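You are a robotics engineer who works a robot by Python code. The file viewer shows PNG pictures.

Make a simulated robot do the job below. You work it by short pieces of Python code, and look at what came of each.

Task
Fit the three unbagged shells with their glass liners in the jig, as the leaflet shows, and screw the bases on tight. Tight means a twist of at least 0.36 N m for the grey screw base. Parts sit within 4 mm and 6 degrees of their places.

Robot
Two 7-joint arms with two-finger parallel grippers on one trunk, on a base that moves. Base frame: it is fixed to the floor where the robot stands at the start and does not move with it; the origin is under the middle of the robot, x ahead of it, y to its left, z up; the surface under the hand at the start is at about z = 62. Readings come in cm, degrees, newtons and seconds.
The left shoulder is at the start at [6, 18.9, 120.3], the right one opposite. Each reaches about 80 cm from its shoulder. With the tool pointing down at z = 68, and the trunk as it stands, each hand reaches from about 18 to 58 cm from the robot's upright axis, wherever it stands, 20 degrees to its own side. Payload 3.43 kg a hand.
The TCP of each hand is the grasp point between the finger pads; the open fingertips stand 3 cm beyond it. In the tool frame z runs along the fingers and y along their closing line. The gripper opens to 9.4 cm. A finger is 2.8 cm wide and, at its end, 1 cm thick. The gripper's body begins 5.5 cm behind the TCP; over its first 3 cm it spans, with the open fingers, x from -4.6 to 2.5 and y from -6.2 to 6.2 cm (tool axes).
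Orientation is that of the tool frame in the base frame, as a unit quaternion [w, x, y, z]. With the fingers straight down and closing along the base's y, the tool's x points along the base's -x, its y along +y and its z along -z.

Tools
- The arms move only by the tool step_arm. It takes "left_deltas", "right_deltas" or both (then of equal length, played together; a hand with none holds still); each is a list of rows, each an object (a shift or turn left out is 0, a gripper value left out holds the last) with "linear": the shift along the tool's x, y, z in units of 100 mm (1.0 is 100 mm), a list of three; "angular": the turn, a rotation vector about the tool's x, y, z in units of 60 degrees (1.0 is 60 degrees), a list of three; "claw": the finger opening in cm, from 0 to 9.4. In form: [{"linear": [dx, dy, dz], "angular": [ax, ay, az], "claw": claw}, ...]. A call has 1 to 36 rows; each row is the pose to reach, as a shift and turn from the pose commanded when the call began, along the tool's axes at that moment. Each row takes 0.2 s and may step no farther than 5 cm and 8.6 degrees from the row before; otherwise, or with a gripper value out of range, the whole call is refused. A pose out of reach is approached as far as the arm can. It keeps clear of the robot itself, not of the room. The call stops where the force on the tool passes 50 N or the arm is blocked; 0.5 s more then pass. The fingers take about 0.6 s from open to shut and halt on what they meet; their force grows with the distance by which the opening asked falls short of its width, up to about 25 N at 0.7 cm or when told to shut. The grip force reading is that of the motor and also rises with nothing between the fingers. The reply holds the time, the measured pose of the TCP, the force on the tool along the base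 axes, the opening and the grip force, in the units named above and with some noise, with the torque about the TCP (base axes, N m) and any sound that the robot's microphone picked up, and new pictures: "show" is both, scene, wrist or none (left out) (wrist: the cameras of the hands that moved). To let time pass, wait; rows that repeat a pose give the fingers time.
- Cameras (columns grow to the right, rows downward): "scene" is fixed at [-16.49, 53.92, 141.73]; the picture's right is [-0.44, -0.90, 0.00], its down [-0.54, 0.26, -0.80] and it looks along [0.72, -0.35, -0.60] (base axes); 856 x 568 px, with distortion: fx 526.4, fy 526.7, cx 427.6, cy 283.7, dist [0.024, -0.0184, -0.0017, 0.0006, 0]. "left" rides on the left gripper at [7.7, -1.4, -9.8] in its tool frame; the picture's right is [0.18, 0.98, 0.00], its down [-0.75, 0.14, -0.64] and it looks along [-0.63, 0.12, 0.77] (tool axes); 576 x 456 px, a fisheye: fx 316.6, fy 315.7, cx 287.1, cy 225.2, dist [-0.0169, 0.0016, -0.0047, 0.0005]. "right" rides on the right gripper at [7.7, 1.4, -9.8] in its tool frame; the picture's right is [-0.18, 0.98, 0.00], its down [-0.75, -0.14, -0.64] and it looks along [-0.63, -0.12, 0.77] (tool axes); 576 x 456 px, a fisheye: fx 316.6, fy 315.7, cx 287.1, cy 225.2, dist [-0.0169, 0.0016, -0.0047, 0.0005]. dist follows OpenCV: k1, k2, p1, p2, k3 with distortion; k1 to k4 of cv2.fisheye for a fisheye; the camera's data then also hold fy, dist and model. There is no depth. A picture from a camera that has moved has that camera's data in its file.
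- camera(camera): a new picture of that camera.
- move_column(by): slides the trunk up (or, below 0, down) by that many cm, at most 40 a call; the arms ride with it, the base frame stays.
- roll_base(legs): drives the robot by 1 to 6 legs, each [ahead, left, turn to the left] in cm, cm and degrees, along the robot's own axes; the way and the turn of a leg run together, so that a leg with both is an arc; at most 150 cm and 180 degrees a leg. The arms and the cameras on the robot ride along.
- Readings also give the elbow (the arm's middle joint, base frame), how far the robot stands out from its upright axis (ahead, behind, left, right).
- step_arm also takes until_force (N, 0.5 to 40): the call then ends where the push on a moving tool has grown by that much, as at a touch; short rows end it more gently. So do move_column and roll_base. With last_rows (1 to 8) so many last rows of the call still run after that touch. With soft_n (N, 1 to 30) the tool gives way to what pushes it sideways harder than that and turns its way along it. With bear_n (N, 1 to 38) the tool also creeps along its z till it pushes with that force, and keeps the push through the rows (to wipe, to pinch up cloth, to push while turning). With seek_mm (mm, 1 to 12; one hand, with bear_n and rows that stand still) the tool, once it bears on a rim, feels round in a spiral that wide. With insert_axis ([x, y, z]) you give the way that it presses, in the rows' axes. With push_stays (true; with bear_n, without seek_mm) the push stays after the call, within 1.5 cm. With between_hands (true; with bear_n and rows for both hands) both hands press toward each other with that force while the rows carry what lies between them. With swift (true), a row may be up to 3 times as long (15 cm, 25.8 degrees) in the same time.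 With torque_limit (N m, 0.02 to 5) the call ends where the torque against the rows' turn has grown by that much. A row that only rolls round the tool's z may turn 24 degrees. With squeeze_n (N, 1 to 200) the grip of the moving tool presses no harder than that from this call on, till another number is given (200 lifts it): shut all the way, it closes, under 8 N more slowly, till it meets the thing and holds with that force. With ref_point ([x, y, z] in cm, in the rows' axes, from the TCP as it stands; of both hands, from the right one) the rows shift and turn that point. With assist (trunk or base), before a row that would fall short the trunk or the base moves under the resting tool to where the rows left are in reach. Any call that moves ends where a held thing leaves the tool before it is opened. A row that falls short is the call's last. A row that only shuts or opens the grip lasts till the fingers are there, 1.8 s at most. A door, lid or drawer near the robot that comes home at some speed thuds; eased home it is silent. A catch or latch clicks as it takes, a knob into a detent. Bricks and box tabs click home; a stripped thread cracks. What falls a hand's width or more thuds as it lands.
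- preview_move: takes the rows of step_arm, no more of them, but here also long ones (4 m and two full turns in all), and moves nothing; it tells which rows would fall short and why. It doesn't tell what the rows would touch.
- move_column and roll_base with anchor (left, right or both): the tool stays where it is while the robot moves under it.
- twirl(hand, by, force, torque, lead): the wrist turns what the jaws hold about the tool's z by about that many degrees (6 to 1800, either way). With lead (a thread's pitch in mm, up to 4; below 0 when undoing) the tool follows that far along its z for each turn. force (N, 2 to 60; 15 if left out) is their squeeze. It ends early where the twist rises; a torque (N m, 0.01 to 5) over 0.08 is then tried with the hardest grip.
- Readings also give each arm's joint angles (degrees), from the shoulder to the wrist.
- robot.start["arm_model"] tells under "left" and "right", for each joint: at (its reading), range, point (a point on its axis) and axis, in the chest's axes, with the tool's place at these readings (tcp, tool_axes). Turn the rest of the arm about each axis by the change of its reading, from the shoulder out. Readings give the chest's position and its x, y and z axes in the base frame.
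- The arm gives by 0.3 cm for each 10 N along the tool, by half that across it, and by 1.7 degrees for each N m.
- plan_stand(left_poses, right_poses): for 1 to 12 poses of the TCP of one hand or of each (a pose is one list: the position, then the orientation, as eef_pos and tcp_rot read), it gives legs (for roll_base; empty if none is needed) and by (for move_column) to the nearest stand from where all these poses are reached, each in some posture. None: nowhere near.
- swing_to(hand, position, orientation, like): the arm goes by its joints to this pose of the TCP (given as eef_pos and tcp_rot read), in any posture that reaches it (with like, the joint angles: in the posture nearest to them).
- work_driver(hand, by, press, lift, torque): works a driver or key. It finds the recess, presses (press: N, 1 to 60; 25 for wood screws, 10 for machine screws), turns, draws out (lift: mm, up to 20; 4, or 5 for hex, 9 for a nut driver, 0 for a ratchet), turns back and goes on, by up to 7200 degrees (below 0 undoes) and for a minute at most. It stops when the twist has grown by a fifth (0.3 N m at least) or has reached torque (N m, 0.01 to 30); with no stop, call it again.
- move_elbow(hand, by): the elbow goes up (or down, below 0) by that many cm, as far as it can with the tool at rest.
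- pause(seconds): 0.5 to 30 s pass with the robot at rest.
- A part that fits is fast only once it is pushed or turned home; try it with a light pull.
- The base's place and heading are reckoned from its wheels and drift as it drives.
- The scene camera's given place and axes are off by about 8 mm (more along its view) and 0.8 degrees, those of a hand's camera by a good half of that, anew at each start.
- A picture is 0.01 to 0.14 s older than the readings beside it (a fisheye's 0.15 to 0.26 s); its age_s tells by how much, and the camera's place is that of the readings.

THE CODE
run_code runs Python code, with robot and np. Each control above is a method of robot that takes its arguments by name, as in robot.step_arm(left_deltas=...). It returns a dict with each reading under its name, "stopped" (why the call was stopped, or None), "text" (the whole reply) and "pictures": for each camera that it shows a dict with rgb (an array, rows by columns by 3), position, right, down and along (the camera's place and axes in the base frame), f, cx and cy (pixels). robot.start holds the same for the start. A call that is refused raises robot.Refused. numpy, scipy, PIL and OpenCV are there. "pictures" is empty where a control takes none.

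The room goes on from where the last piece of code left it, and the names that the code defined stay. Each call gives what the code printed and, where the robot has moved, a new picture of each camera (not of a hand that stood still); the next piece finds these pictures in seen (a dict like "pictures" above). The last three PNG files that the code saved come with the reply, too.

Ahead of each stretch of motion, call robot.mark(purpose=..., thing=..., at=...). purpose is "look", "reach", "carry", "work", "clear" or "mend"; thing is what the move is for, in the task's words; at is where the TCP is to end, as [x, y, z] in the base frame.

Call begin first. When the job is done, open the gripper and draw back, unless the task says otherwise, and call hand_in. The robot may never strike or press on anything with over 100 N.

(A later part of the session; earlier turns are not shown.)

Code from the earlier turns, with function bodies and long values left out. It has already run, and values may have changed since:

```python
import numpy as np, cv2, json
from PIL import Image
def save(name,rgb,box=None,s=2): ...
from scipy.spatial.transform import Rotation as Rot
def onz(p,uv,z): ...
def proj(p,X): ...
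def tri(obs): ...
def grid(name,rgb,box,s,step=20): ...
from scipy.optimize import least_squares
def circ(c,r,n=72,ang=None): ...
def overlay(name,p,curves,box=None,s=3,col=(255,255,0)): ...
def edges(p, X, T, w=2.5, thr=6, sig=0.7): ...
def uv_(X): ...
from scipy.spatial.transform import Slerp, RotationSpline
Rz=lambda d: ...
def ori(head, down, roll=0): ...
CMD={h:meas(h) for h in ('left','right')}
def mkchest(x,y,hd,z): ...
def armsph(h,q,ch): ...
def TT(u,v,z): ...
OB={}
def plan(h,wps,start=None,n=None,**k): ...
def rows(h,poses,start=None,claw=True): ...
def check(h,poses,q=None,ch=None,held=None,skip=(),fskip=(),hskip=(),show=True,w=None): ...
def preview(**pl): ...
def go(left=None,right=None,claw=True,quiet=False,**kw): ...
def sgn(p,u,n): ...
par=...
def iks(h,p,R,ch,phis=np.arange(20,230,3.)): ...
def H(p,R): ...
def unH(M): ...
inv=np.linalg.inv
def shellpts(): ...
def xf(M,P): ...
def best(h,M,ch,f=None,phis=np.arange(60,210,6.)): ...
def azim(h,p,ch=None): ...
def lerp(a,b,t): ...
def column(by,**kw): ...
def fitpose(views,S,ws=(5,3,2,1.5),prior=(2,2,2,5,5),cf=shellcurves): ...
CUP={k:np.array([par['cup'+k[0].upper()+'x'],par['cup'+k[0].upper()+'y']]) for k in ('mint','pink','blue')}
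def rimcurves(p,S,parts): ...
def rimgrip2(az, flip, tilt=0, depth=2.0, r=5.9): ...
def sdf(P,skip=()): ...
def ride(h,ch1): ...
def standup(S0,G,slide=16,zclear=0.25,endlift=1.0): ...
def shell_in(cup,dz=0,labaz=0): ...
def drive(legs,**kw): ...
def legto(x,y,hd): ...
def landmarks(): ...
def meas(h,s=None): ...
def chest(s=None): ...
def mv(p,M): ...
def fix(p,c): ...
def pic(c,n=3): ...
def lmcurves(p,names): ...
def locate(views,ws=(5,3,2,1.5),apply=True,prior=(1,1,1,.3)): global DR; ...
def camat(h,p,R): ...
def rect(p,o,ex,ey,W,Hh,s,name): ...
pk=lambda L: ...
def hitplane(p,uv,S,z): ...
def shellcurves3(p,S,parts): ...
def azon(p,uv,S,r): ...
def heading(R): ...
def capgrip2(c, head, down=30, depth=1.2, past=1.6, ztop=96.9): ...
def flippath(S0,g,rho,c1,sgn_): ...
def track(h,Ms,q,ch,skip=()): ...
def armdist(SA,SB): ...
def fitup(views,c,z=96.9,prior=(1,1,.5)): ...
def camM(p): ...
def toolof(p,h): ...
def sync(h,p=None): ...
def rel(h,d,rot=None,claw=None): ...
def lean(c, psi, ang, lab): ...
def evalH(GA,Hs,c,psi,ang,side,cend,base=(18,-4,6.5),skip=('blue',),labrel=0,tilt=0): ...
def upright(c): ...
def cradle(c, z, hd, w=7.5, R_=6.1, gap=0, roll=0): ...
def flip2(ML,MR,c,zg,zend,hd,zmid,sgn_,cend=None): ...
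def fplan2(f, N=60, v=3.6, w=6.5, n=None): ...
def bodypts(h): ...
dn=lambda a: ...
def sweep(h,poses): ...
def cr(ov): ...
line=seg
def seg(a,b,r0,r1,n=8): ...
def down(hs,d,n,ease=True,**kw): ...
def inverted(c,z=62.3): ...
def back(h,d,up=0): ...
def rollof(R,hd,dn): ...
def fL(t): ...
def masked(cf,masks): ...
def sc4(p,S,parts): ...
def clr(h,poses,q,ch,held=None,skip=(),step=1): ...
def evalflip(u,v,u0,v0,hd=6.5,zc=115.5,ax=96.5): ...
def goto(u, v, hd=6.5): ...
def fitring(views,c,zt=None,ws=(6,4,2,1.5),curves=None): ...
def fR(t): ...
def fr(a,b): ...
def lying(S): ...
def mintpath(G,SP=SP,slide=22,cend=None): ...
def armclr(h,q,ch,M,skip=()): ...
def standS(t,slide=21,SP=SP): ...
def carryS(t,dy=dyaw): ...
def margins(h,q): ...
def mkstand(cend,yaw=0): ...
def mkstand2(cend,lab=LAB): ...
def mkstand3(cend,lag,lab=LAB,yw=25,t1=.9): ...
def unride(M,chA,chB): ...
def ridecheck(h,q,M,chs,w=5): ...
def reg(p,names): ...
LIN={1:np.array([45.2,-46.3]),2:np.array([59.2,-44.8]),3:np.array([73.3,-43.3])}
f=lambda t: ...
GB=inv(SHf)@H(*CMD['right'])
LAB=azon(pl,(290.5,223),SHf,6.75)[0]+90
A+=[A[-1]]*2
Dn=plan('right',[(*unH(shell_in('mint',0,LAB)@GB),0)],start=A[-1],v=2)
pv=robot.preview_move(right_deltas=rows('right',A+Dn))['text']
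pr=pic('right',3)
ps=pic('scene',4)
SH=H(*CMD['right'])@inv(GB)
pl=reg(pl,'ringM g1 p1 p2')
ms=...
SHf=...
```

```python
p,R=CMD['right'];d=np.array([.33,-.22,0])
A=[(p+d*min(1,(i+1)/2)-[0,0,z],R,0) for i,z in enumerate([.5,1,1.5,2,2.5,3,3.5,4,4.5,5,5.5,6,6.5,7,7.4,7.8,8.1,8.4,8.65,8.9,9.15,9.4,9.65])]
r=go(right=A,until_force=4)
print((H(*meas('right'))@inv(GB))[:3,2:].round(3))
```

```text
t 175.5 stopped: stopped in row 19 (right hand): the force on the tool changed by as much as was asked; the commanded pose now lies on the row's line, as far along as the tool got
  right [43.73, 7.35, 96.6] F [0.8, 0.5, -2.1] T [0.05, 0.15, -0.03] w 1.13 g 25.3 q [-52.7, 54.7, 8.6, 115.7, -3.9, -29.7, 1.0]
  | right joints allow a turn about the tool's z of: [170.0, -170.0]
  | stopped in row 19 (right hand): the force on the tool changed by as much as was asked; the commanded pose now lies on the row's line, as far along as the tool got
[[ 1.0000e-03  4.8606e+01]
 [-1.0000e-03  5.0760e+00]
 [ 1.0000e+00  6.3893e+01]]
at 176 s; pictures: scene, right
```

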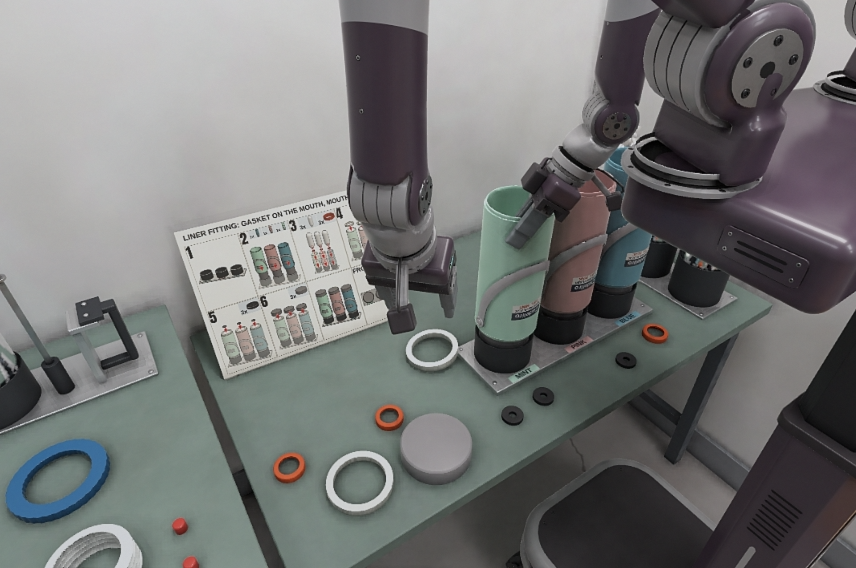

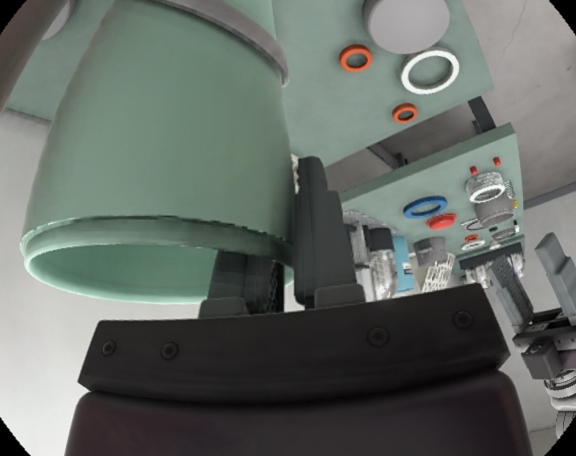

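```python
pr=pic('right',4);ps=pic('scene',4);pl=pic('left',4);sync('right',pr);sync('left',pl)
OB['mintJ']=[(*CUP['mint'],6.2,70,98.2),(*CUP['mint'],6.9,73,88)]
print(tri([(ps,(179.7,523)),(pr,(474,165))]),tri([(ps,(58,480)),(pr,(425,206))]))
for u in [(509,124),(440,158),(380,190)]: print([uv_(onz(pr,u,z)).round(1) for z in (70,72,74)])
def gcv(p,c): par['gXx'],par['gXy']=c[:2];return lmcurves(p,'gX')
prr=reg(pr,'g1 ringL')
g2=fitring([ps,prr],(42.6,51.3),curves=gcv);g1=fitring([ps,prr],(44.4,32.3),curves=gcv);print(uv_(g2),uv_(g1))
par['g2x'],par['g2y']=g2
grid('a.png',pr['rgb'],(320,0,540,240),5)
```

```text
(array([32.60868031, 66.56277188, 72.03325543]), [array([2.8, 4. ]), array([-1.3,  2.5])]) (array([48.2061941 , 82.03154383, 71.92635359]), [array([0.2, 0.2]), array([-0. ,  0.1])])
[array([28.6, 53.6]), array([29.1, 49.7]), array([29.6, 45.8])]
[array([45.7, 55.8]), array([45.1, 51.8]), array([44.5, 47.8])]
[array([62.9, 59.4]), array([61.2, 55.2]), array([59.5, 50.9])]
reg [ 0.03 -0.04  0.28  0.27] 0.12
ring [42.22 51.33] cost 0.29 66
ring [43.55 31.7 ] cost 0.52 60
[47.8 46.2] [46.9 26.6]
at 176 s; pictures: a.png
```

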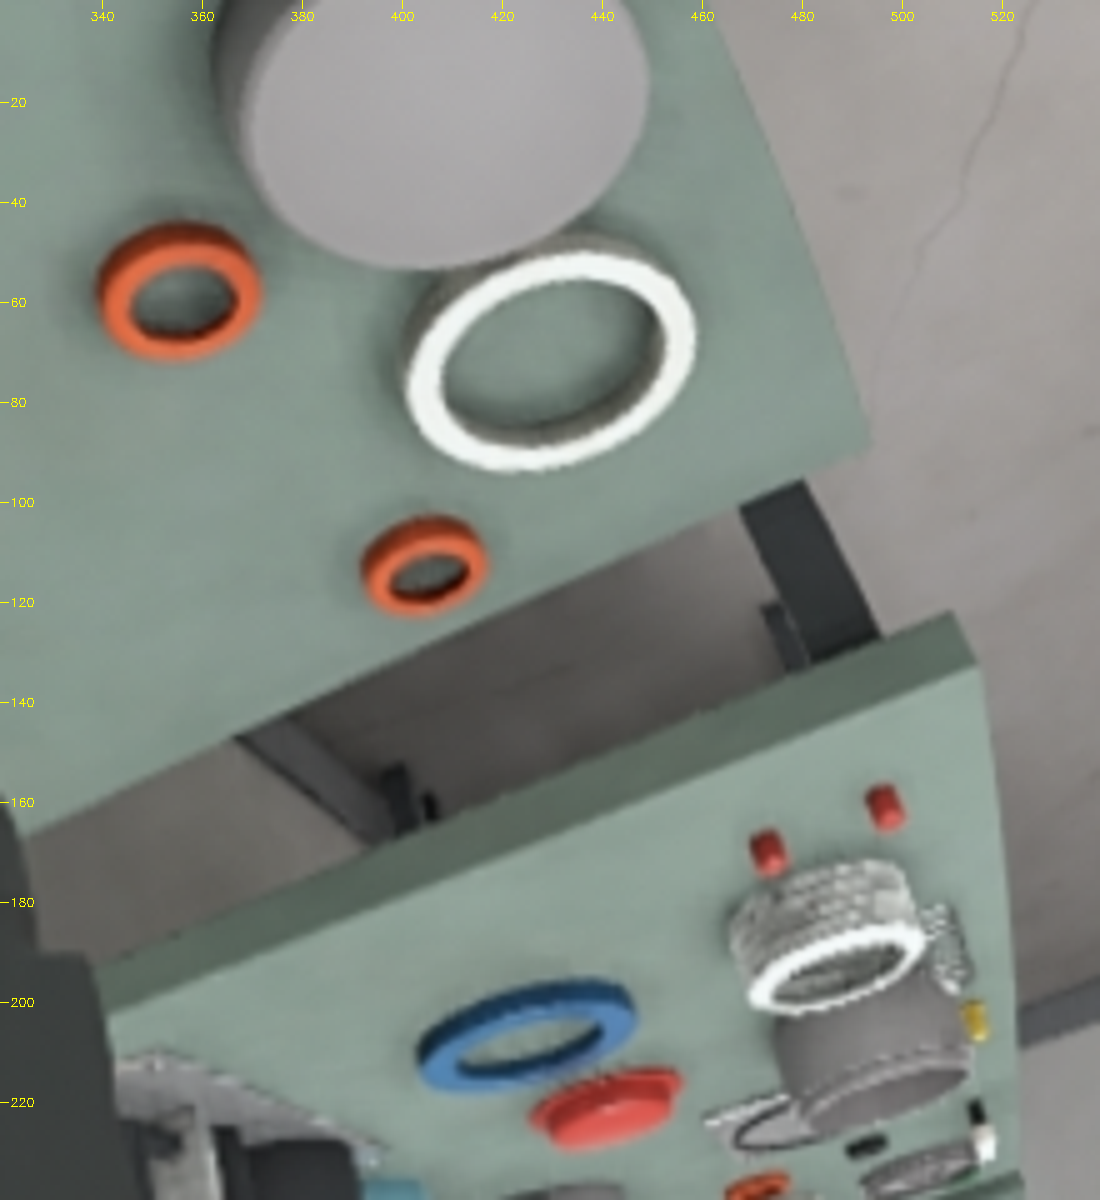

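```python
U0,V0=18,11
ch0=chest();ch1=mkchest(*TT(U0,V0,0)[:2],6.5,ch0[0][2])
g1=np.array([44.1,32.1])
RgR=ori(55,90);RgL=ori(96.5,90)
for h,g,Rg in (('right',g1,RgR),('left',g2,RgL)): print(h,[ (round(m),q.round(0)) for m,q in iks(h,np.r_[g,65.5],Rg,ch1,np.arange(140,200,12.))][:4])
MR0=unride(H(np.r_[g1,104],RgR),ch0,ch1);ML0=unride(H(np.r_[g2+[0,-1],92],RgL),ch0,ch1);print(MR0[:3,3],ML0[:3,3])
p,R=CMD['right'];p1=p-[0,0,.25]
AR=[(p1,R,3.4)]*2+plan('right',[(p1-R[:,2]*6.5+[0,0,1.5],R,3.4),(*unH(MR0),6.8)],start=(p1,R,3.4),v=3,w=6.5)
AL=plan('left',[(*unH(ML0),6.8)],n=len(AR))
qR=check('right',AR,fskip=('mintJ',));check('right',AR[6:]);qL=check('left',AL);print(armdist(sweep('left',AL),sweep('right',AR)));preview(left=AL,right=AR)
chs=[(lerp(ch0[0],ch1[0],t),ch1[1]) for t in np.linspace(0,1,12)];print(ridecheck('right',qR,MR0,chs,6.8),ridecheck('left',qL,ML0,chs,6.8))
```

```text
right []
left [(35, array([34., 94., 45., 37., -0.,  4., 56.])), (2, array([34., 93., 66.,  4., -0., 16., 56.])), (-16, array([  34.,   93.,   66.,    4.,  180.,  -16., -124.])), (-16, array([  34.,   94.,   45.,   37.,  180.,   -4., -124.]))]
[ 41.50068887   7.3615222  103.93421169] [39.46248888 25.55310241 91.89550047]
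right n 12 ikerr 0.01 qend [-56.  51.  -6. 106.   0.  28.   7.] qmin [-56.  40.  -6. 106.  -6. -30.   1.] qmax [-52.  55.   9. 129.   1.  28.   7.] 
    [(('body', 'mintJ'), (1.6, 1)), (('body', 'pinkJ'), (4.4, 1)), (('arm', 'mintJ'), (5.3, 0)), (('fing', 'pinkJ'), (7.2, 0)), (('arm', 'pinkJ'), (8.4, 0))]
right n 6 ikerr 0.01 qend [-56.  51.  -6. 106.   0.  28.   7.] qmin [-56.  40.  -6. 106.  -6. -15.   3.] qmax [-53.  51.   5. 126.   1.  28.   7.] 
    [(('fing', 'mintJ'), (2.1, 0)), (('fing', 'pinkJ'), (7.8, 1)), (('body', 'mintJ'), (9.7, 0)), (('body', 'pinkJ'), (9.9, 0)), (('arm', 'mintJ'), (13.5, 0))]
left n 12 ikerr 0.00 qend [ 33.  43.  35. 107.   1.  -5.  57.] qmin [  33.   34.   16.  107. -114.  -25.    4.] qmax [ 68.  43.  39. 121.   1.  -5.  57.] 
    [(('body', 'mintJ'), (5.9, 11)), (('arm', 'mintJ'), (13.1, 11)), (('fing', 'mintJ'), (13.1, 9)), (('body', 'pinkJ'), (20.3, 11)), (('fing', 'baseL'), (23.1, 11))]
3.4337836231725793
every row is in reach
(2.7, 'body', 'mintJ', 0) (5.9, 'body', 'mintJ', 0)
at 176 s; pictures: scene
```

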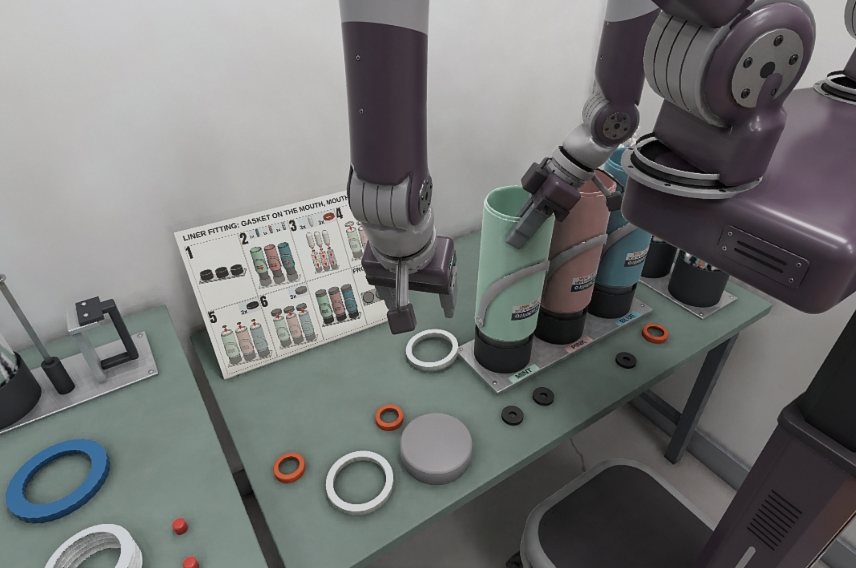

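```python
robot.mark(purpose='clear',thing='mint shell',at=[float(x) for x in MR0[:3,3]])
r=go(left=AL,right=AR)
robot.mark(purpose='reach',thing='orange gasket',at=[44.1,32.1,65.5])
r=goto(U0,V0)
r=column(-10)
pl=pic('left',4);pr=pic('right',4)
```

```text
Traceback (most recent call last):
  File "code137", line 3, in <module>
    r=go(left=AL,right=AR)
  File "code10", line 134, in go
    r=robot.step_arm(**{h+'_deltas':rows(h,p[a:b],claw=(claw if isinstance(claw,bool) else h in claw)) for h,p in pl.items()},**kw);upd(r)
Refused: row 2 steps farther than a row can; nothing moved
at 176 s; pictures: scene
```

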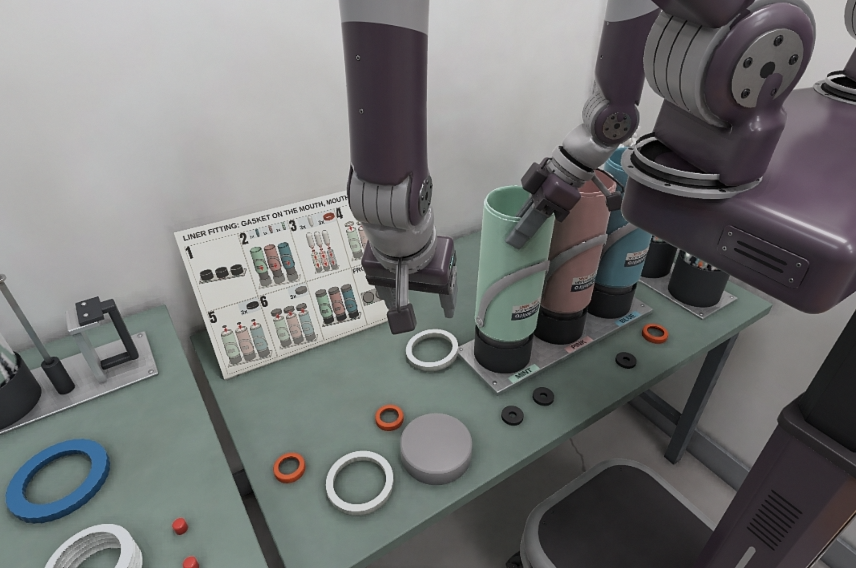

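```python
for u in [(514.5,132),(440,165.5),(380,188)]: print([uv_(onz(prr,u,z)).round(1) for z in (70.5,71.3,72)])
for u in [(165,305),(215,418),(243,486),(270,552)]: print('scene',uv_(onz(ps,u,71.3)).round(1))
for u in [(493,89),(420,123),(340,160)]: print('own table',uv_(onz(prr,u,62.6)).round(1))
```

```text
[array([27.5, 57.3]), array([27.7, 55.6]), array([27.9, 54.2])]
[array([46.5, 58.8]), array([46.2, 57.1]), array([46. , 55.6])]
[array([61.9, 58. ]), array([61.2, 56.3]), array([60.6, 54.8])]
scene [92.  54.7]
scene [56.7 53.9]
scene [42.  53.8]
scene [30.7 53.7]
own table [28.1 51.4]
own table [46.4 52. ]
own table [67.7 51.7]
at 176 s; pictures: none, as the robot has not moved
```

```python
RgL=ori(6.5,90);ML0=unride(H(np.r_[g2+[0,-.5],92],RgL),ch0,ch1)
AL=plan('left',[(*unH(ML0),6.8)],n=len(AR))
qL=check('left',AL);print(armdist(sweep('left',AL),sweep('right',AR)));pv=robot.preview_move(left_deltas=rows('left',AL),right_deltas=rows('right',AR))['text'];print(pv)
assert 'every row' in pv
robot.mark(purpose='clear',thing='mint shell',at=[float(x) for x in MR0[:3,3]])
r=go(left=AL,right=AR)
robot.mark(purpose='reach',thing='orange gasket',at=[44.1,32.1,65.5])
r=goto(U0,V0)
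r=column(-10)
pl=pic('left',4);pr=pic('right',4)
```

```text
left n 12 ikerr 0.01 qend [ 34.  35.  49.  97. -43.   0.   9.] qmin [  34.   33.   15.   97. -116.  -24.   -2.] qmax [ 67.  43.  49. 121. -43.   0.   9.] 
    [(('body', 'mintJ'), (9.8, 11)), (('fing', 'mintJ'), (11.0, 11)), (('arm', 'mintJ'), (13.5, 11)), (('fing', 'cupM'), (22.6, 11)), (('fing', 'baseL'), (23.1, 11))]
7.674603338417221
every row is in reach
t 178.6 stopped: None
  left [39.82, 25.77, 91.98] F [0.1, 0.7, -0.2] T [0.0, 0.02, 0.0] w 6.72 g 0.0 q [33.9, 34.3, 48.4, 97.5, -45.1, -0.2, 11.1]
  right [41.8, 7.37, 103.81] F [-1.3, 0.3, 0.3] T [0.01, 0.03, -0.03] w 6.82 g 0.0 q [-56.1, 50.5, -3.4, 103.9, -0.4, 29.3, 7.9]
  | left joints allow a turn about the tool's z of: [300.0, -360.0]
  | right joints allow a turn about the tool's z of: [160.0, -180.0]
t 180.9 stopped: None
  left [43.42, 50.64, 92.01] F [-1.1, -0.2, 0.3] T [-0.01, 0.02, 0.0] w 6.72 g 0.0 q [34.1, 34.6, 48.0, 97.6, -45.2, -0.3, 11.0]
  right [45.03, 32.03, 103.85] F [1.0, 0.1, 0.2] T [-0.01, 0.0, 0.01] w 6.82 g 0.0 q [-56.2, 50.5, -3.4, 103.9, -0.4, 29.3, 8.0]
[17.32, 12.61, 5.4] [17.29, 13.24, 127.96] [36.2, 24.3, 41.3, 27.8]
t 182.7 stopped: None
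  left [43.45, 50.37, 82.09] F [-0.4, 0.1, -0.4] T [0.0, -0.01, -0.04] w 6.72 g 0.1 q [34.0, 34.6, 47.9, 97.8, -36.3, -0.4, 2.1]
  right [44.93, 31.87, 93.87] F [-0.9, -0.2, 0.7] T [-0.01, -0.02, 0.0] w 6.82 g 0.1 q [-56.1, 50.3, -2.9, 103.6, -0.4, 29.2, 7.9]
[17.08, 13.0, 118.06]
at 183 s; pictures: scene, right, left
```

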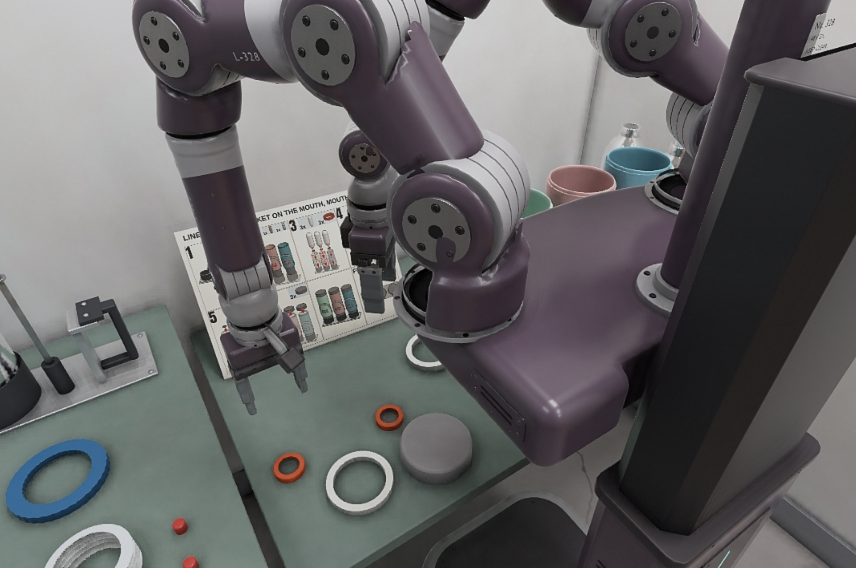

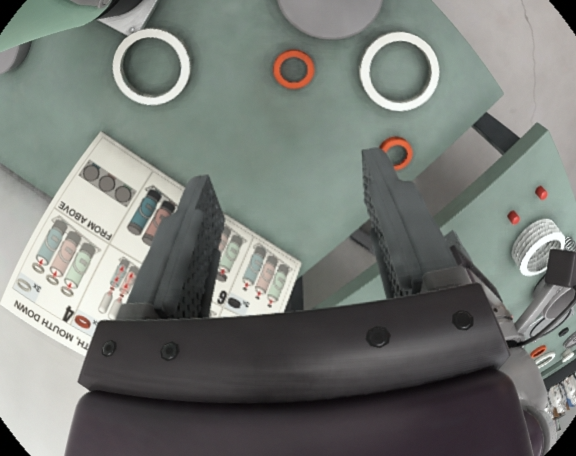

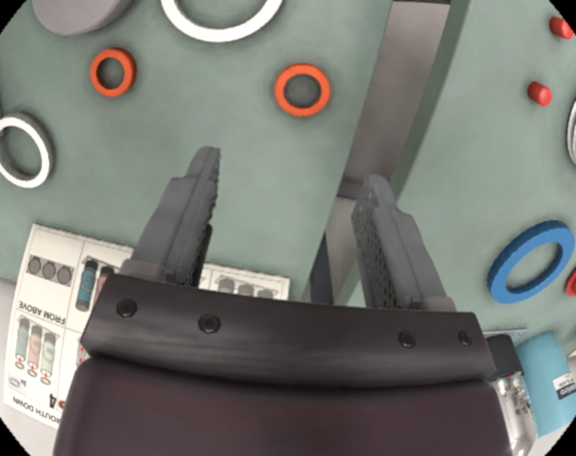

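```python
v=locate([(pr,'ringM ringL baseL g1')])
pl=pic('left',4);pr=pic('right',4);sync('left',pl);sync('right',pr)
gL=fitring([pl],onz(pl,(302.5,90),63.2)[:2],curves=gcv);gR=fitring([pr],onz(pr,(294,69),63.2)[:2],curves=gcv)
AL=plan('left',[(np.r_[gL,71],RgL,6.8)]);AR=plan('right',[(np.r_[gR,71],RgR,6.8)]);AR+=[AR[-1]]*2
check('left',AL);check('right',AR);print(armdist(sweep('left',AL+[AL[-1]]*9),sweep('right',AR)))
AL2=plan('left',[(np.r_[gL,65.5],RgL,6.8)],start=AL[-1]);AR2=plan('right',[(np.r_[gR,65.5],RgR,6.8)],start=AR[-1])
n=len(AR+AR2);pv=robot.preview_move(left_deltas=rows('left',(AL+AL2+[AL2[-1]]*30)[:n]),right_deltas=rows('right',AR+AR2))['text'];print(pv)
assert 'every row' in pv
AL=plan('left',[(np.r_[gL,71],RgL,6.8)],n=len(AR)-2)
r=go(left=AL,right=AR)
pl=pic('left',6);pr=pic('right',6)
Image.fromarray(np.hstack([pl['rgb'][40:220,200:400],pr['rgb'][40:220,200:400]])).resize((1800,810),Image.BICUBIC).save('a.png')
```

```text
drift x,y,yaw,z [ 0.04 -0.5   0.65  0.14] cost/pt 0.24 181
ring [42.07 51.39] cost 0.09 40
ring [44.36 32.29] cost 0.04 40
left n 6 ikerr 0.02 qend [ 36.  51.  63.  66. -37.   0.   1.] qmin [ 34.  36.  49.  66. -37.  -0.   1.] qmax [ 36.  51.  63.  95. -36.   0.   2.] 
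    [(('body', 'tableL'), (1.5, 5)), (('fing', 'tableL'), (2.5, 5)), (('fing', 'table'), (5.4, 5)), (('arm', 'tableL'), (6.7, 5)), (('body', 'table'), (13.9, 5))]
right n 11 ikerr 0.02 qend [-56.  86.   1.  77.   0.  16.   7.] qmin [-56.  52.  -3.  77.  -0.  16.   7.] qmax [-56.  86.   1. 103.   0.  28.   8.] 
    [(('fing', 'baseL'), (3.3, 10)), (('fing', 'table'), (5.4, 10)), (('fing', 'ringM'), (9.6, 10)), (('body', 'baseL'), (10.7, 8)), (('body', 'mintJ'), (13.7, 5))]
5.908358881096948
every row is in reach
t 185.6 stopped: None
  left [42.85, 51.48, 70.88] F [0.1, 0.1, 0.3] T [0.02, 0.0, 0.01] w 6.72 g 0.0 q [36.2, 50.0, 64.1, 65.7, -36.0, -0.1, 0.2]
  right [44.8, 32.41, 70.95] F [0.2, 0.1, 0.3] T [0.01, -0.01, 0.0] w 6.82 g 0.1 q [-56.8, 85.0, 3.0, 76.2, -0.6, 15.5, 8.8]
  | left joints allow a turn about the tool's z of: [300.0, -360.0]
  | right joints allow a turn about the tool's z of: [160.0, -180.0]
at 186 s; pictures: scene, right, left, a.png
```

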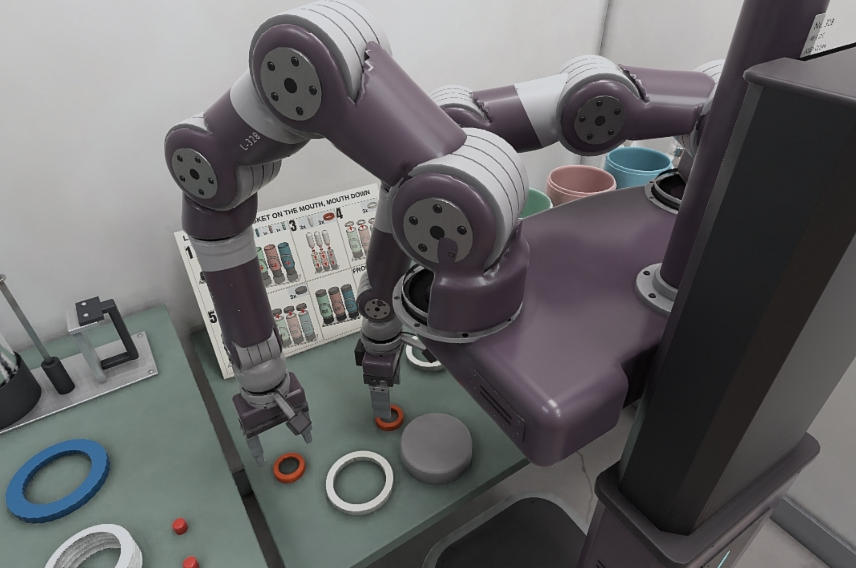

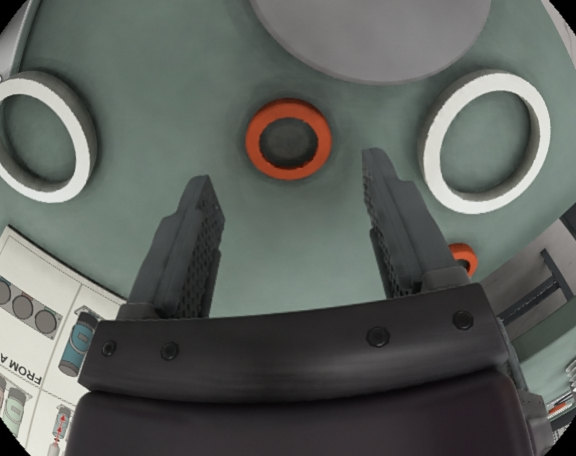

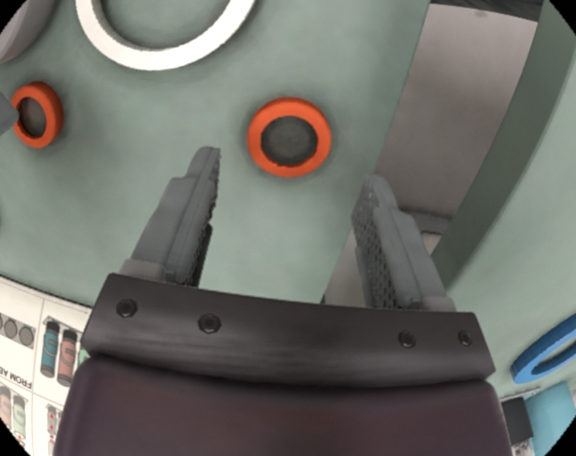

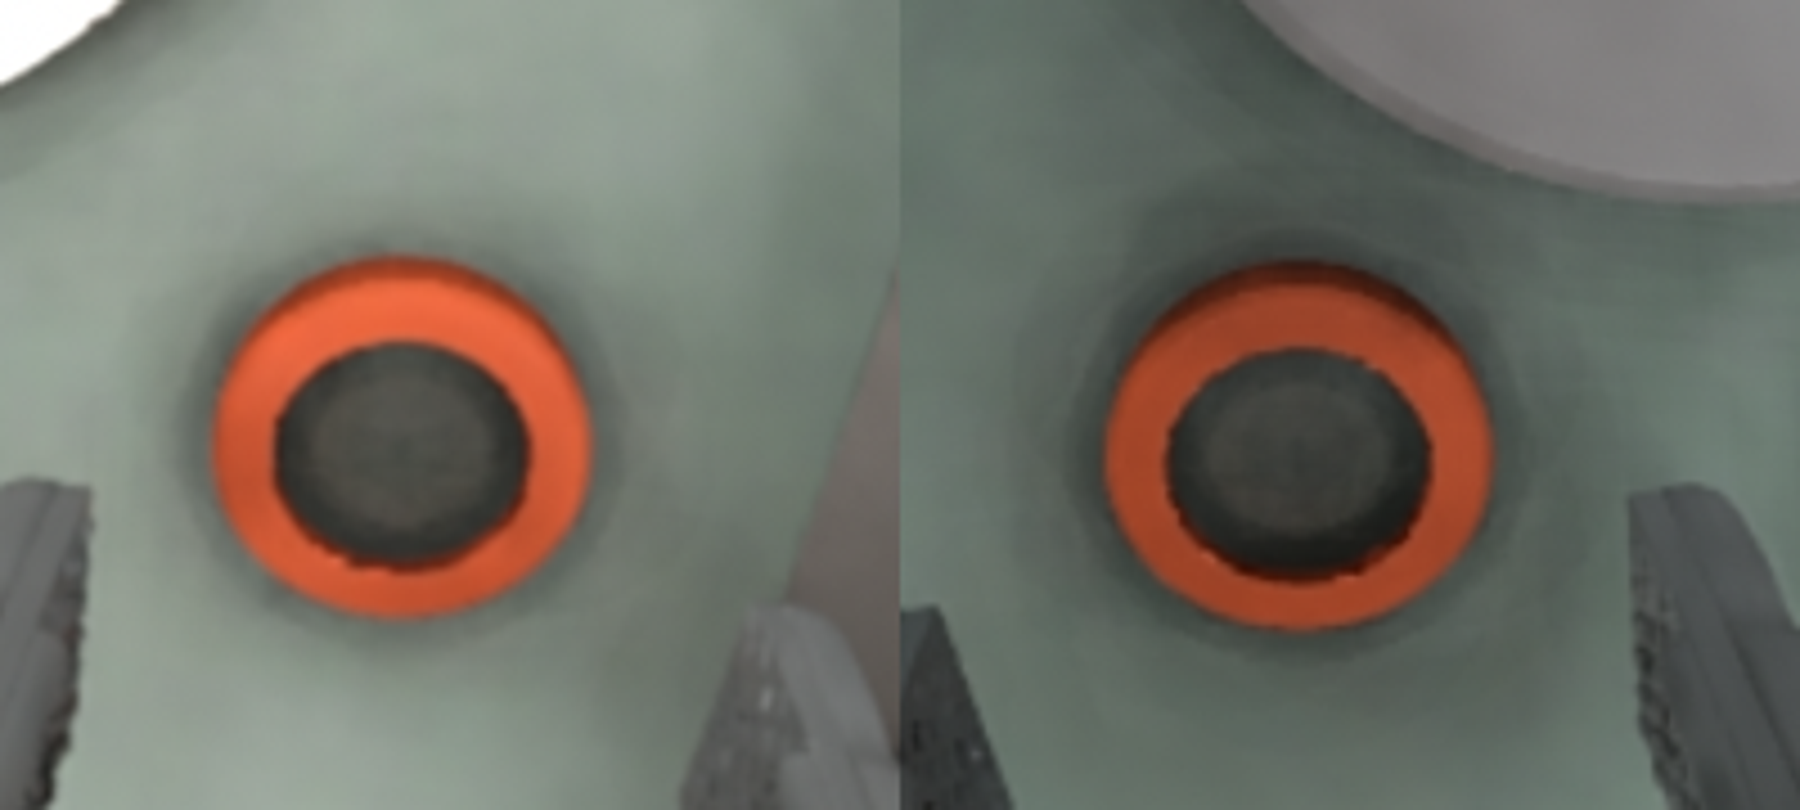

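```python
def fitgen(views,cv,x0,prior,ws=(5,3,2,1.5),show=True,mask=None):
    # cv(p,x)->(X,T); robust edge fit of free parameters
    x0=np.array(x0,float);x=x0.copy()
    for w in ws:
        ob=[]
        for p in views:
            X,T=cv(p,x);u,n,ok=edges(p,X,T,w)
            if mask is not None: ok=ok&mask(p,proj(p,X))
            ob.append((u,n,ok,sgn(p,u,n)))
        def res(x):
            r=[(x-x0)/np.array(prior)]
            for p,(u,n,ok,sg_) in zip(views,ob):
                e=(((proj(p,cv(p,x)[0])-u)*n).sum(1)-par['eb']*sg_)[ok];r.append(np.sign(e)*np.sqrt(np.log1p((e/0.7)**2)))
            return np.concatenate(r)
        s=least_squares(res,x);x=s.x
    if show: print('fit',x.round(2),'cost %.2f'%(2*s.cost/len(s.fun)),len(s.fun))
    return x
def arcs(p,c,L,R=np.eye(3)):
    o=R.T@(p['position']-np.array(c));a0=np.arctan2(o[1],o[0]);X=[];T=[]
    for r,dz,side,amax in L:
        a=a0+(np.pi if side=='f' else 0)+np.radians(np.linspace(-amax,amax,max(6,int(amax/3))));X.append(circ((0,0,dz),r,ang=a));T.append(np.c_[-np.sin(a),np.cos(a),0*a])
    return np.vstack(X)@R.T+np.array(c),np.vstack(T)@R.T
def gk(p,x): return arcs(p,x[:3],[(x[3],0,'f',80),(x[3],-x[5],'n',65),(x[4],0,'n',75),(x[4],-x[6],'f',40)])
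for h,p,g in (('left',pl,gL),('right',pr,gR)):
    x=fitgen([p],gk,[*g,63.4,2.47,1.72,.9,.3],[1,1,1,.02,.1,.3,.2]);print(h,xf(inv(toolof(p,h)),[x[:3]]).round(2),toolof(p,h)[:3,3].round(2))
    globals()['x'+h[0].upper()]=x
    overlay(h[0]+'.png',p,[gk(p,x)[0]],(230,80,350,200),7)
```

```text
fit [ 4.180e+01  5.147e+01  6.349e+01  2.470e+00  1.680e+00  1.250e+00
 -4.000e-02] cost 0.15 89
left [[ 0.16 -0.07  7.46]] [41.96 51.56 70.95]
fit [ 4.427e+01  3.238e+01  6.369e+01  2.470e+00  1.690e+00  2.400e-01
 -2.000e-02] cost 0.21 92
right [[0.05 0.04 7.32]] [44.3  32.4  71.01]
at 186 s; pictures: l.png, r.png
```

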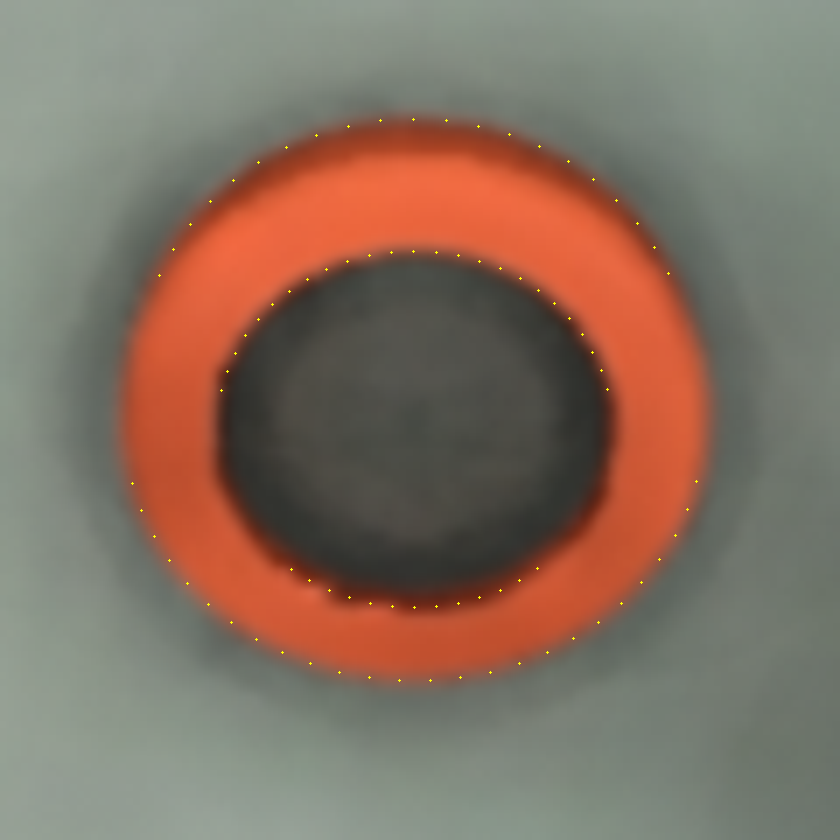

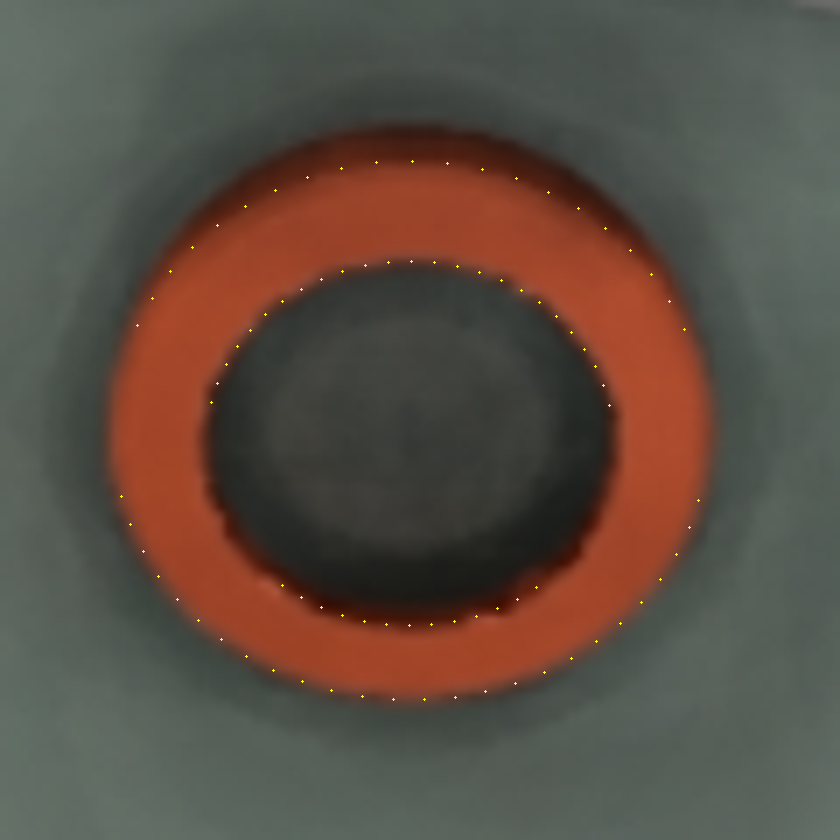

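```python
sync('left',pl);sync('right',pr)
PL={}
for h,p,x,Rg in (('left',pl,xL,RgL),('right',pr,xR,RgR)):
    PL[h]=line(h,(np.r_[x[:2],x[2]+2.1],Rg),5,claw=6.8)
r=go(**PL);r=go(left=[(*CMD['left'],0)]*2,right=[(*CMD['right'],0)]*2)
pl=pic('left',4);pr=pic('right',4)
Image.fromarray(np.hstack([pl['rgb'][110:300,190:390],pr['rgb'][110:300,190:390]])).resize((1800,855),Image.BICUBIC).save('a.png')
```

```text
t 187.8 stopped: None
  left [42.73, 51.51, 65.55] F [0.7, -0.1, 1.1] T [0.01, -0.03, 0.02] w 6.72 g 0.0 q [36.2, 63.6, 60.8, 55.5, -36.0, -0.1, -0.4]
  right [44.81, 32.33, 65.86] F [-0.2, -0.1, 0.3] T [0.0, 0.01, 0.0] w 6.82 g 0.1 q [-56.5, 95.4, 1.8, 65.4, 1.2, 17.2, 6.8]
  | left joints allow a turn about the tool's z of: [300.0, -360.0]
  | right joints allow a turn about the tool's z of: [160.0, -180.0]
t 188.6 stopped: None
  left [42.88, 51.54, 65.52] F [-0.3, 0.4, -0.4] T [0.0, -0.03, -0.02] w 5.05 g 25.1 q [36.1, 63.9, 60.5, 55.5, -35.8, 0.0, -0.4]
  right [44.8, 32.36, 65.87] F [-0.3, 0.0, -0.5] T [-0.01, 0.0, 0.02] w 5.03 g 24.8 q [-56.5, 95.5, 1.7, 65.2, 1.3, 17.7, 6.7]
  | left joints allow a turn about the tool's z of: [300.0, -360.0]
  | right joints allow a turn about the tool's z of: [160.0, -180.0]
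at 189 s; pictures: scene, right, left, a.png
```

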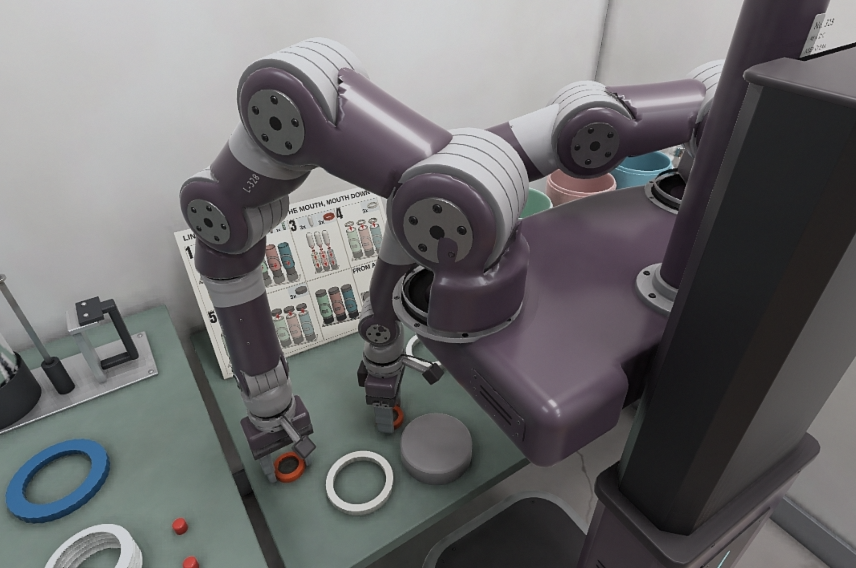

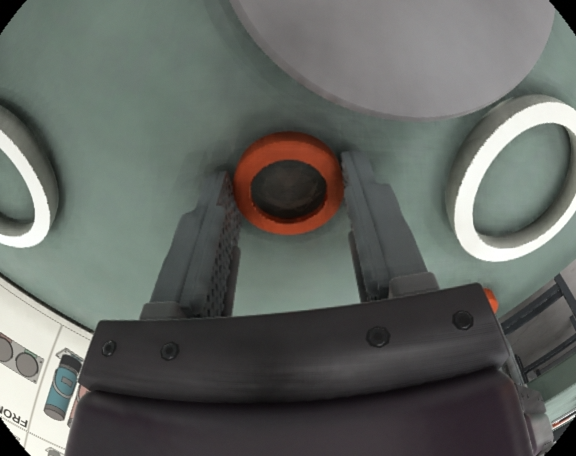

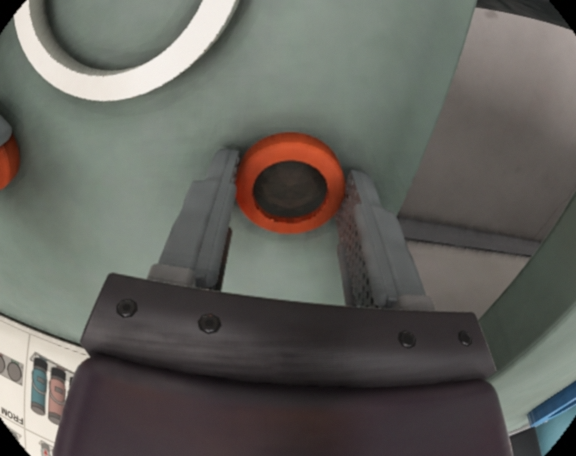

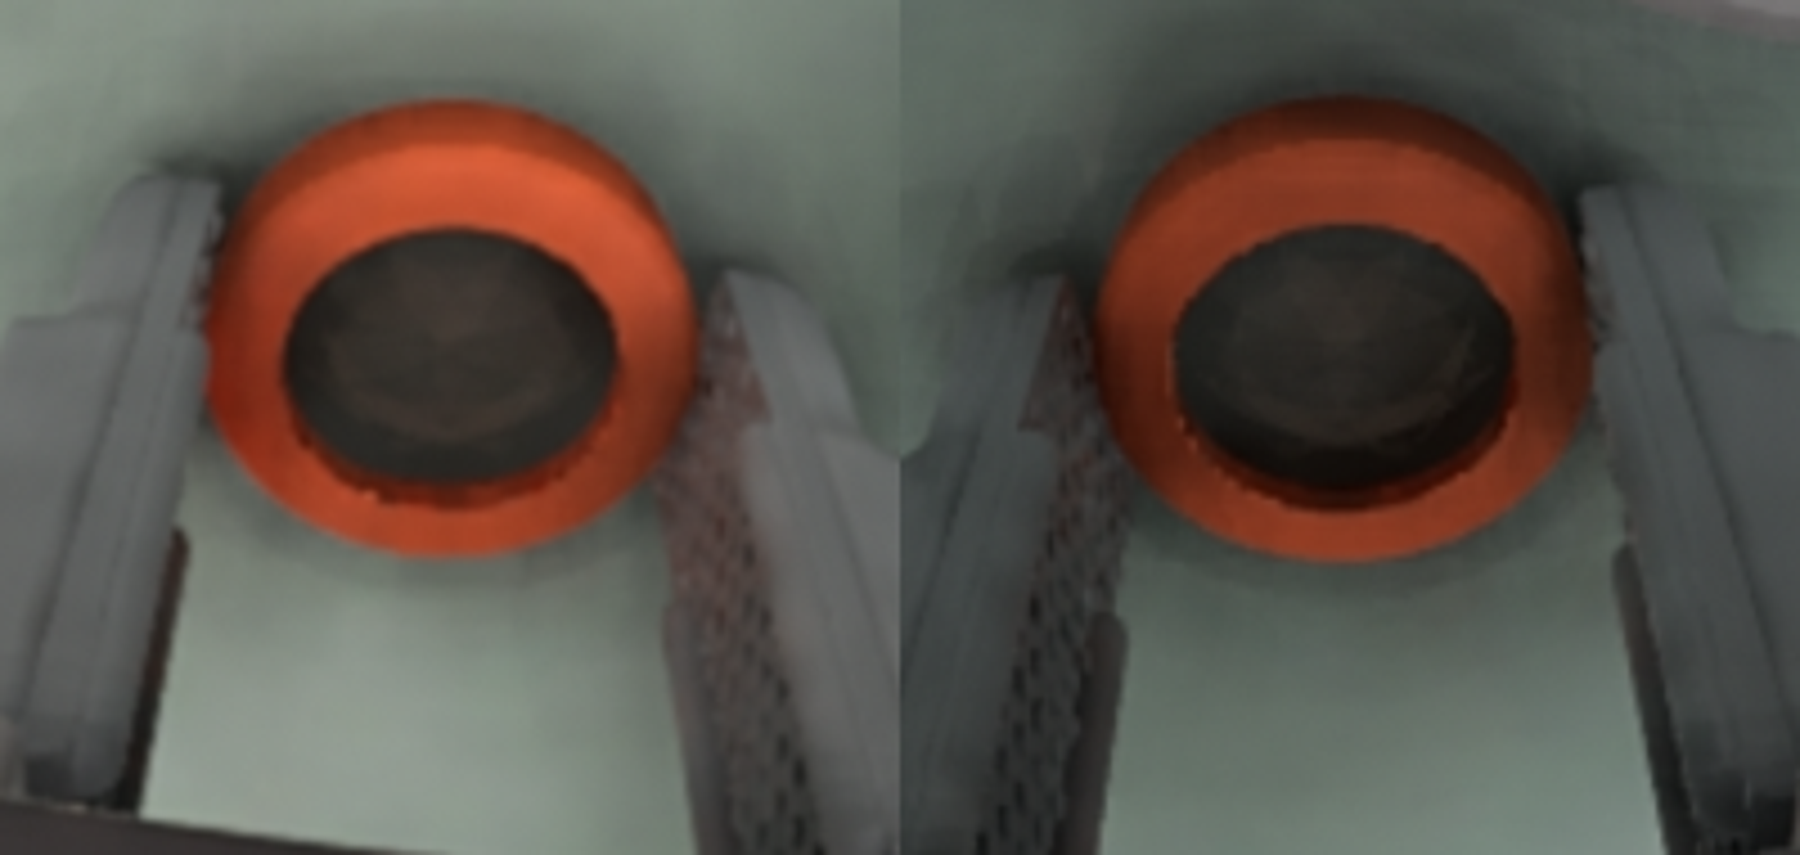

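```python
def gk2(p,x): return arcs(p,x[:3],[(x[3],0,'f',60),(x[4],0,'n',75)],R=GKR)
GT={}
for h,p in (('left',pl),('right',pr)):
    M=toolof(p,h);GKR=M[:3,:3]@np.diag([1,-1,-1.]);c=xf(M,[[0,0,2.1]])[0]
    x=fitgen([p],gk2,[*c,2.53,1.72],[.5,.5,.5,.01,.05]);GT[h]=xf(inv(M),[x[:3]])[0];print(h,GT[h].round(2))
for a in [(19,-27,-30),(20,-26,-33),(21,-27,-28),(18,-28,-35)]:
    ch=mkchest(*TT(a[0],a[1],0)[:2],6.5+a[2],130);out=[];SS=[]
    for h,c in (('right',LIN[1]),('left',LIN[3])):
        az=azim(h,np.r_[c,0],ch)
        for z in (104,96):
            M=H(np.r_[c,z],ori(az,90));m,q=best(h,M,ch,f=lambda q:abs(q[4])<90);out.append((h,z,round(m),q.round(0) if q is not None else None))
        SS.append([armsph(h,q,ch)] if q is not None else None)
    print(a,out,armdist(*SS) if all(SS) else None)
```

```text
fit [42.32 51.57 63.01  2.53  1.74] cost 0.15 50
left [-0.22  0.05  2.52]
fit [44.39 32.56 63.4   2.53  1.75] cost 0.15 50
right [-0.21 -0.01  2.55]
(19, -27, -30) [('right', 104, 31, array([-19.,  15.,  43., 116.,   0.,   6.,  -0.])), ('right', 96, 37, array([-19.,  33.,  43., 110.,  -0.,  -6.,  -0.])), ('left', 104, 7, array([-18.,  52.,  26.,  55.,  -0.,  48.,   0.])), ('left', 96, 13, array([-18.,  65.,  22.,  51.,  -0.,  42.,   0.]))] 9.311774209971244
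(20, -26, -33) [('right', 104, 30, array([-19.,  16.,  41., 117.,   0.,   6.,   0.])), ('right', 96, 37, array([-19.,  34.,  41., 110.,  -0.,  -6.,   0.])), ('left', 104, 13, array([-16.,  61.,   1.,  76.,  -0.,  42.,   0.])), ('left', 96, 13, array([-16.,  60.,  32.,  47.,  -0.,  42.,   0.]))] 9.961302746004904
(21, -27, -28) [('right', 104, 22, array([-16.,   4.,  55., 115.,   0.,   6.,   0.])), ('right', 96, 36, array([-16.,  22.,  59., 105.,  -0.,  -6.,   0.])), ('left', 104, 7, array([-21.,  48.,  32.,  52.,  -0.,  48.,   0.])), ('left', 96, 13, array([-21.,  61.,  29.,  48.,  -0.,  42.,   0.]))] 9.929432339377442
(18, -28, -35) [('right', 104, 31, array([-26.,  13.,  48., 107.,   0.,  12.,  -0.])), ('right', 96, 45, array([-26.,  32.,  46., 102.,   0.,   0.,  -0.])), ('left', 104, 13, array([-11.,  53.,  16.,  69.,  -0.,  42.,  -0.])), ('left', 96, 19, array([-11.,  65.,  14.,  65.,  -0.,  36.,  -0.]))] 9.657305334681913
at 189 s; pictures: none, as the robot has not moved
```

```python
GT={h:np.array([-.03,0,2.2]) for h in CMD}
U0,V0,HD0=20,-26,6.5-33
sync('left',pl);sync('right',pr)
robot.mark(purpose='carry',thing='orange gasket',at=[float(LIN[1][0]),float(LIN[1][1]),96.5])
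r=column(12)
sync('left',pic('left',1));sync('right',pic('right',1))
ch0=chest();ch1=mkchest(*TT(U0,V0,0)[:2],HD0,ch0[0][2])
HR,HL=azim('right',np.r_[LIN[1],0],ch1),azim('left',np.r_[LIN[3],0],ch1);print(HR,HL)
MR0=unride(H(np.r_[LIN[1],105],ori(HR,90)),ch0,ch1);ML0=unride(H(np.r_[LIN[3]+[-1.5,1.5],105],ori(HL,90)),ch0,ch1);print(uv_(MR0[:3,3]),uv_(ML0[:3,3]))
def via(h,M,f,z): p,R=CMD[h];return (np.r_[lerp(p,M[:3,3],f)[:2],z],Slerp([0,1],Rot.from_matrix([R,M[:3,:3]]))(min(1,f+.3)).as_matrix(),0)
AR=plan('right',[via('right',MR0,.2,99),via('right',MR0,.6,105),(*unH(MR0),0)],v=3.8);AL=plan('left',[via('left',ML0,.08,96),(*unH(ML0),0)],v=3.8)
n=max(len(AR),len(AL));AR=plan('right',[via('right',MR0,.2,99),via('right',MR0,.6,105),(*unH(MR0),0)],n=n-2);AL=plan('left',[via('left',ML0,.08,96),(*unH(ML0),0)],n=n);AR+=[AR[-1]]*2
qR=check('right',AR,w=5);qL=check('left',AL,w=5);print(armdist(sweep('left',AL),sweep('right',AR)));preview(left=AL,right=AR)
lg=legto(*TT(U0,V0,0)[:2],HD0);print(lg)
def arcpath(ch0,ch1,n=16):
    h0,h1=[np.arctan2(c[1][1,0],c[1][0,0]) for c in (ch0,ch1)];t=h1-h0;d=(Rz(-np.degrees(h0))@(ch1[0]-ch0[0]))[:2]
    V=lambda t:np.eye(2) if abs(t)<1e-4 else np.array([[np.sin(t),-(1-np.cos(t))],[1-np.cos(t),np.sin(t)]])/t
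    w=np.linalg.solve(V(t),d);return [(ch0[0]+Rz(np.degrees(h0))@np.r_[V(t*s)@w*s,0],Rz(np.degrees(h0+t*s))) for s in np.linspace(0,1,n)]
chs=arcpath(ch0,ch1);print([uv_(c[0]).round(0) for c in chs[::3]]);print(ridecheck('right',qR,MR0,chs),ridecheck('left',qL,ML0,chs))
```

```text
t 191.0 stopped: the held thing left the tool; the commanded pose is now the measured one
  left [42.85, 51.51, 77.35] F [-0.3, 0.4, 0.7] T [-0.01, -0.01, -0.05] w 5.05 g 25.0 q [36.1, 63.7, 60.8, 55.4, -37.8, 0.0, 1.6]
  right [44.69, 32.44, 77.66] F [-0.9, -0.8, 0.3] T [0.01, -0.01, 0.0] w 0.0 g 20.2 q [-56.6, 95.3, 2.1, 64.8, 1.2, 17.9, 6.8]
  | stopped: the held thing left the tool; the commanded pose is now the measured one
[17.23, 13.03, 129.85]
-7.187435746002787 -42.73122606373367
[48.5  0.1] [70.3 16. ]
right n 17 ikerr 0.01 qend [-19.  31.  14. 134.   0.   1.  -0.] qmin [-57.  31.   3.  67.   0.   1.  -0.] qmax [-19.  93.  14. 134.   1.  17.  18.] 
    [(('fing', 'mintJ'), (3.8, 16)), (('fing', 'pinkJ'), (6.9, 16)), (('fing', 'baseL'), (10.4, 0)), (('body', 'mintJ'), (11.1, 7)), (('body', 'pinkJ'), (12.8, 16))]
left n 17 ikerr 0.02 qend [-16.  68. -23.  96.   0.  39.  -0.] qmin [-16.  36. -23.  58. -38.   0. -23.] qmax [ 36.  68.  63. 136.   0.  39.   2.] 
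    [(('fing', 'tableL'), (3.9, 0)), (('body', 'tableL'), (8.2, 0)), (('arm', 'tableL'), (13.0, 0)), (('fing', 'table'), (13.0, 0)), (('fing', 'leaflet'), (15.6, 16))]
5.859093322248272
every row is in reach
[12.180826293090298, -35.00167064058718, -31.9]
[array([18., 11.]), array([20.,  3.]), array([22., -4.]), array([ 22., -11.]), array([ 21., -19.]), array([ 20., -26.])]
(3.8, 'body', 'blueJ', 11) (7.4, 'body', 'lin3', 14)
at 191 s; pictures: scene, right, left
```

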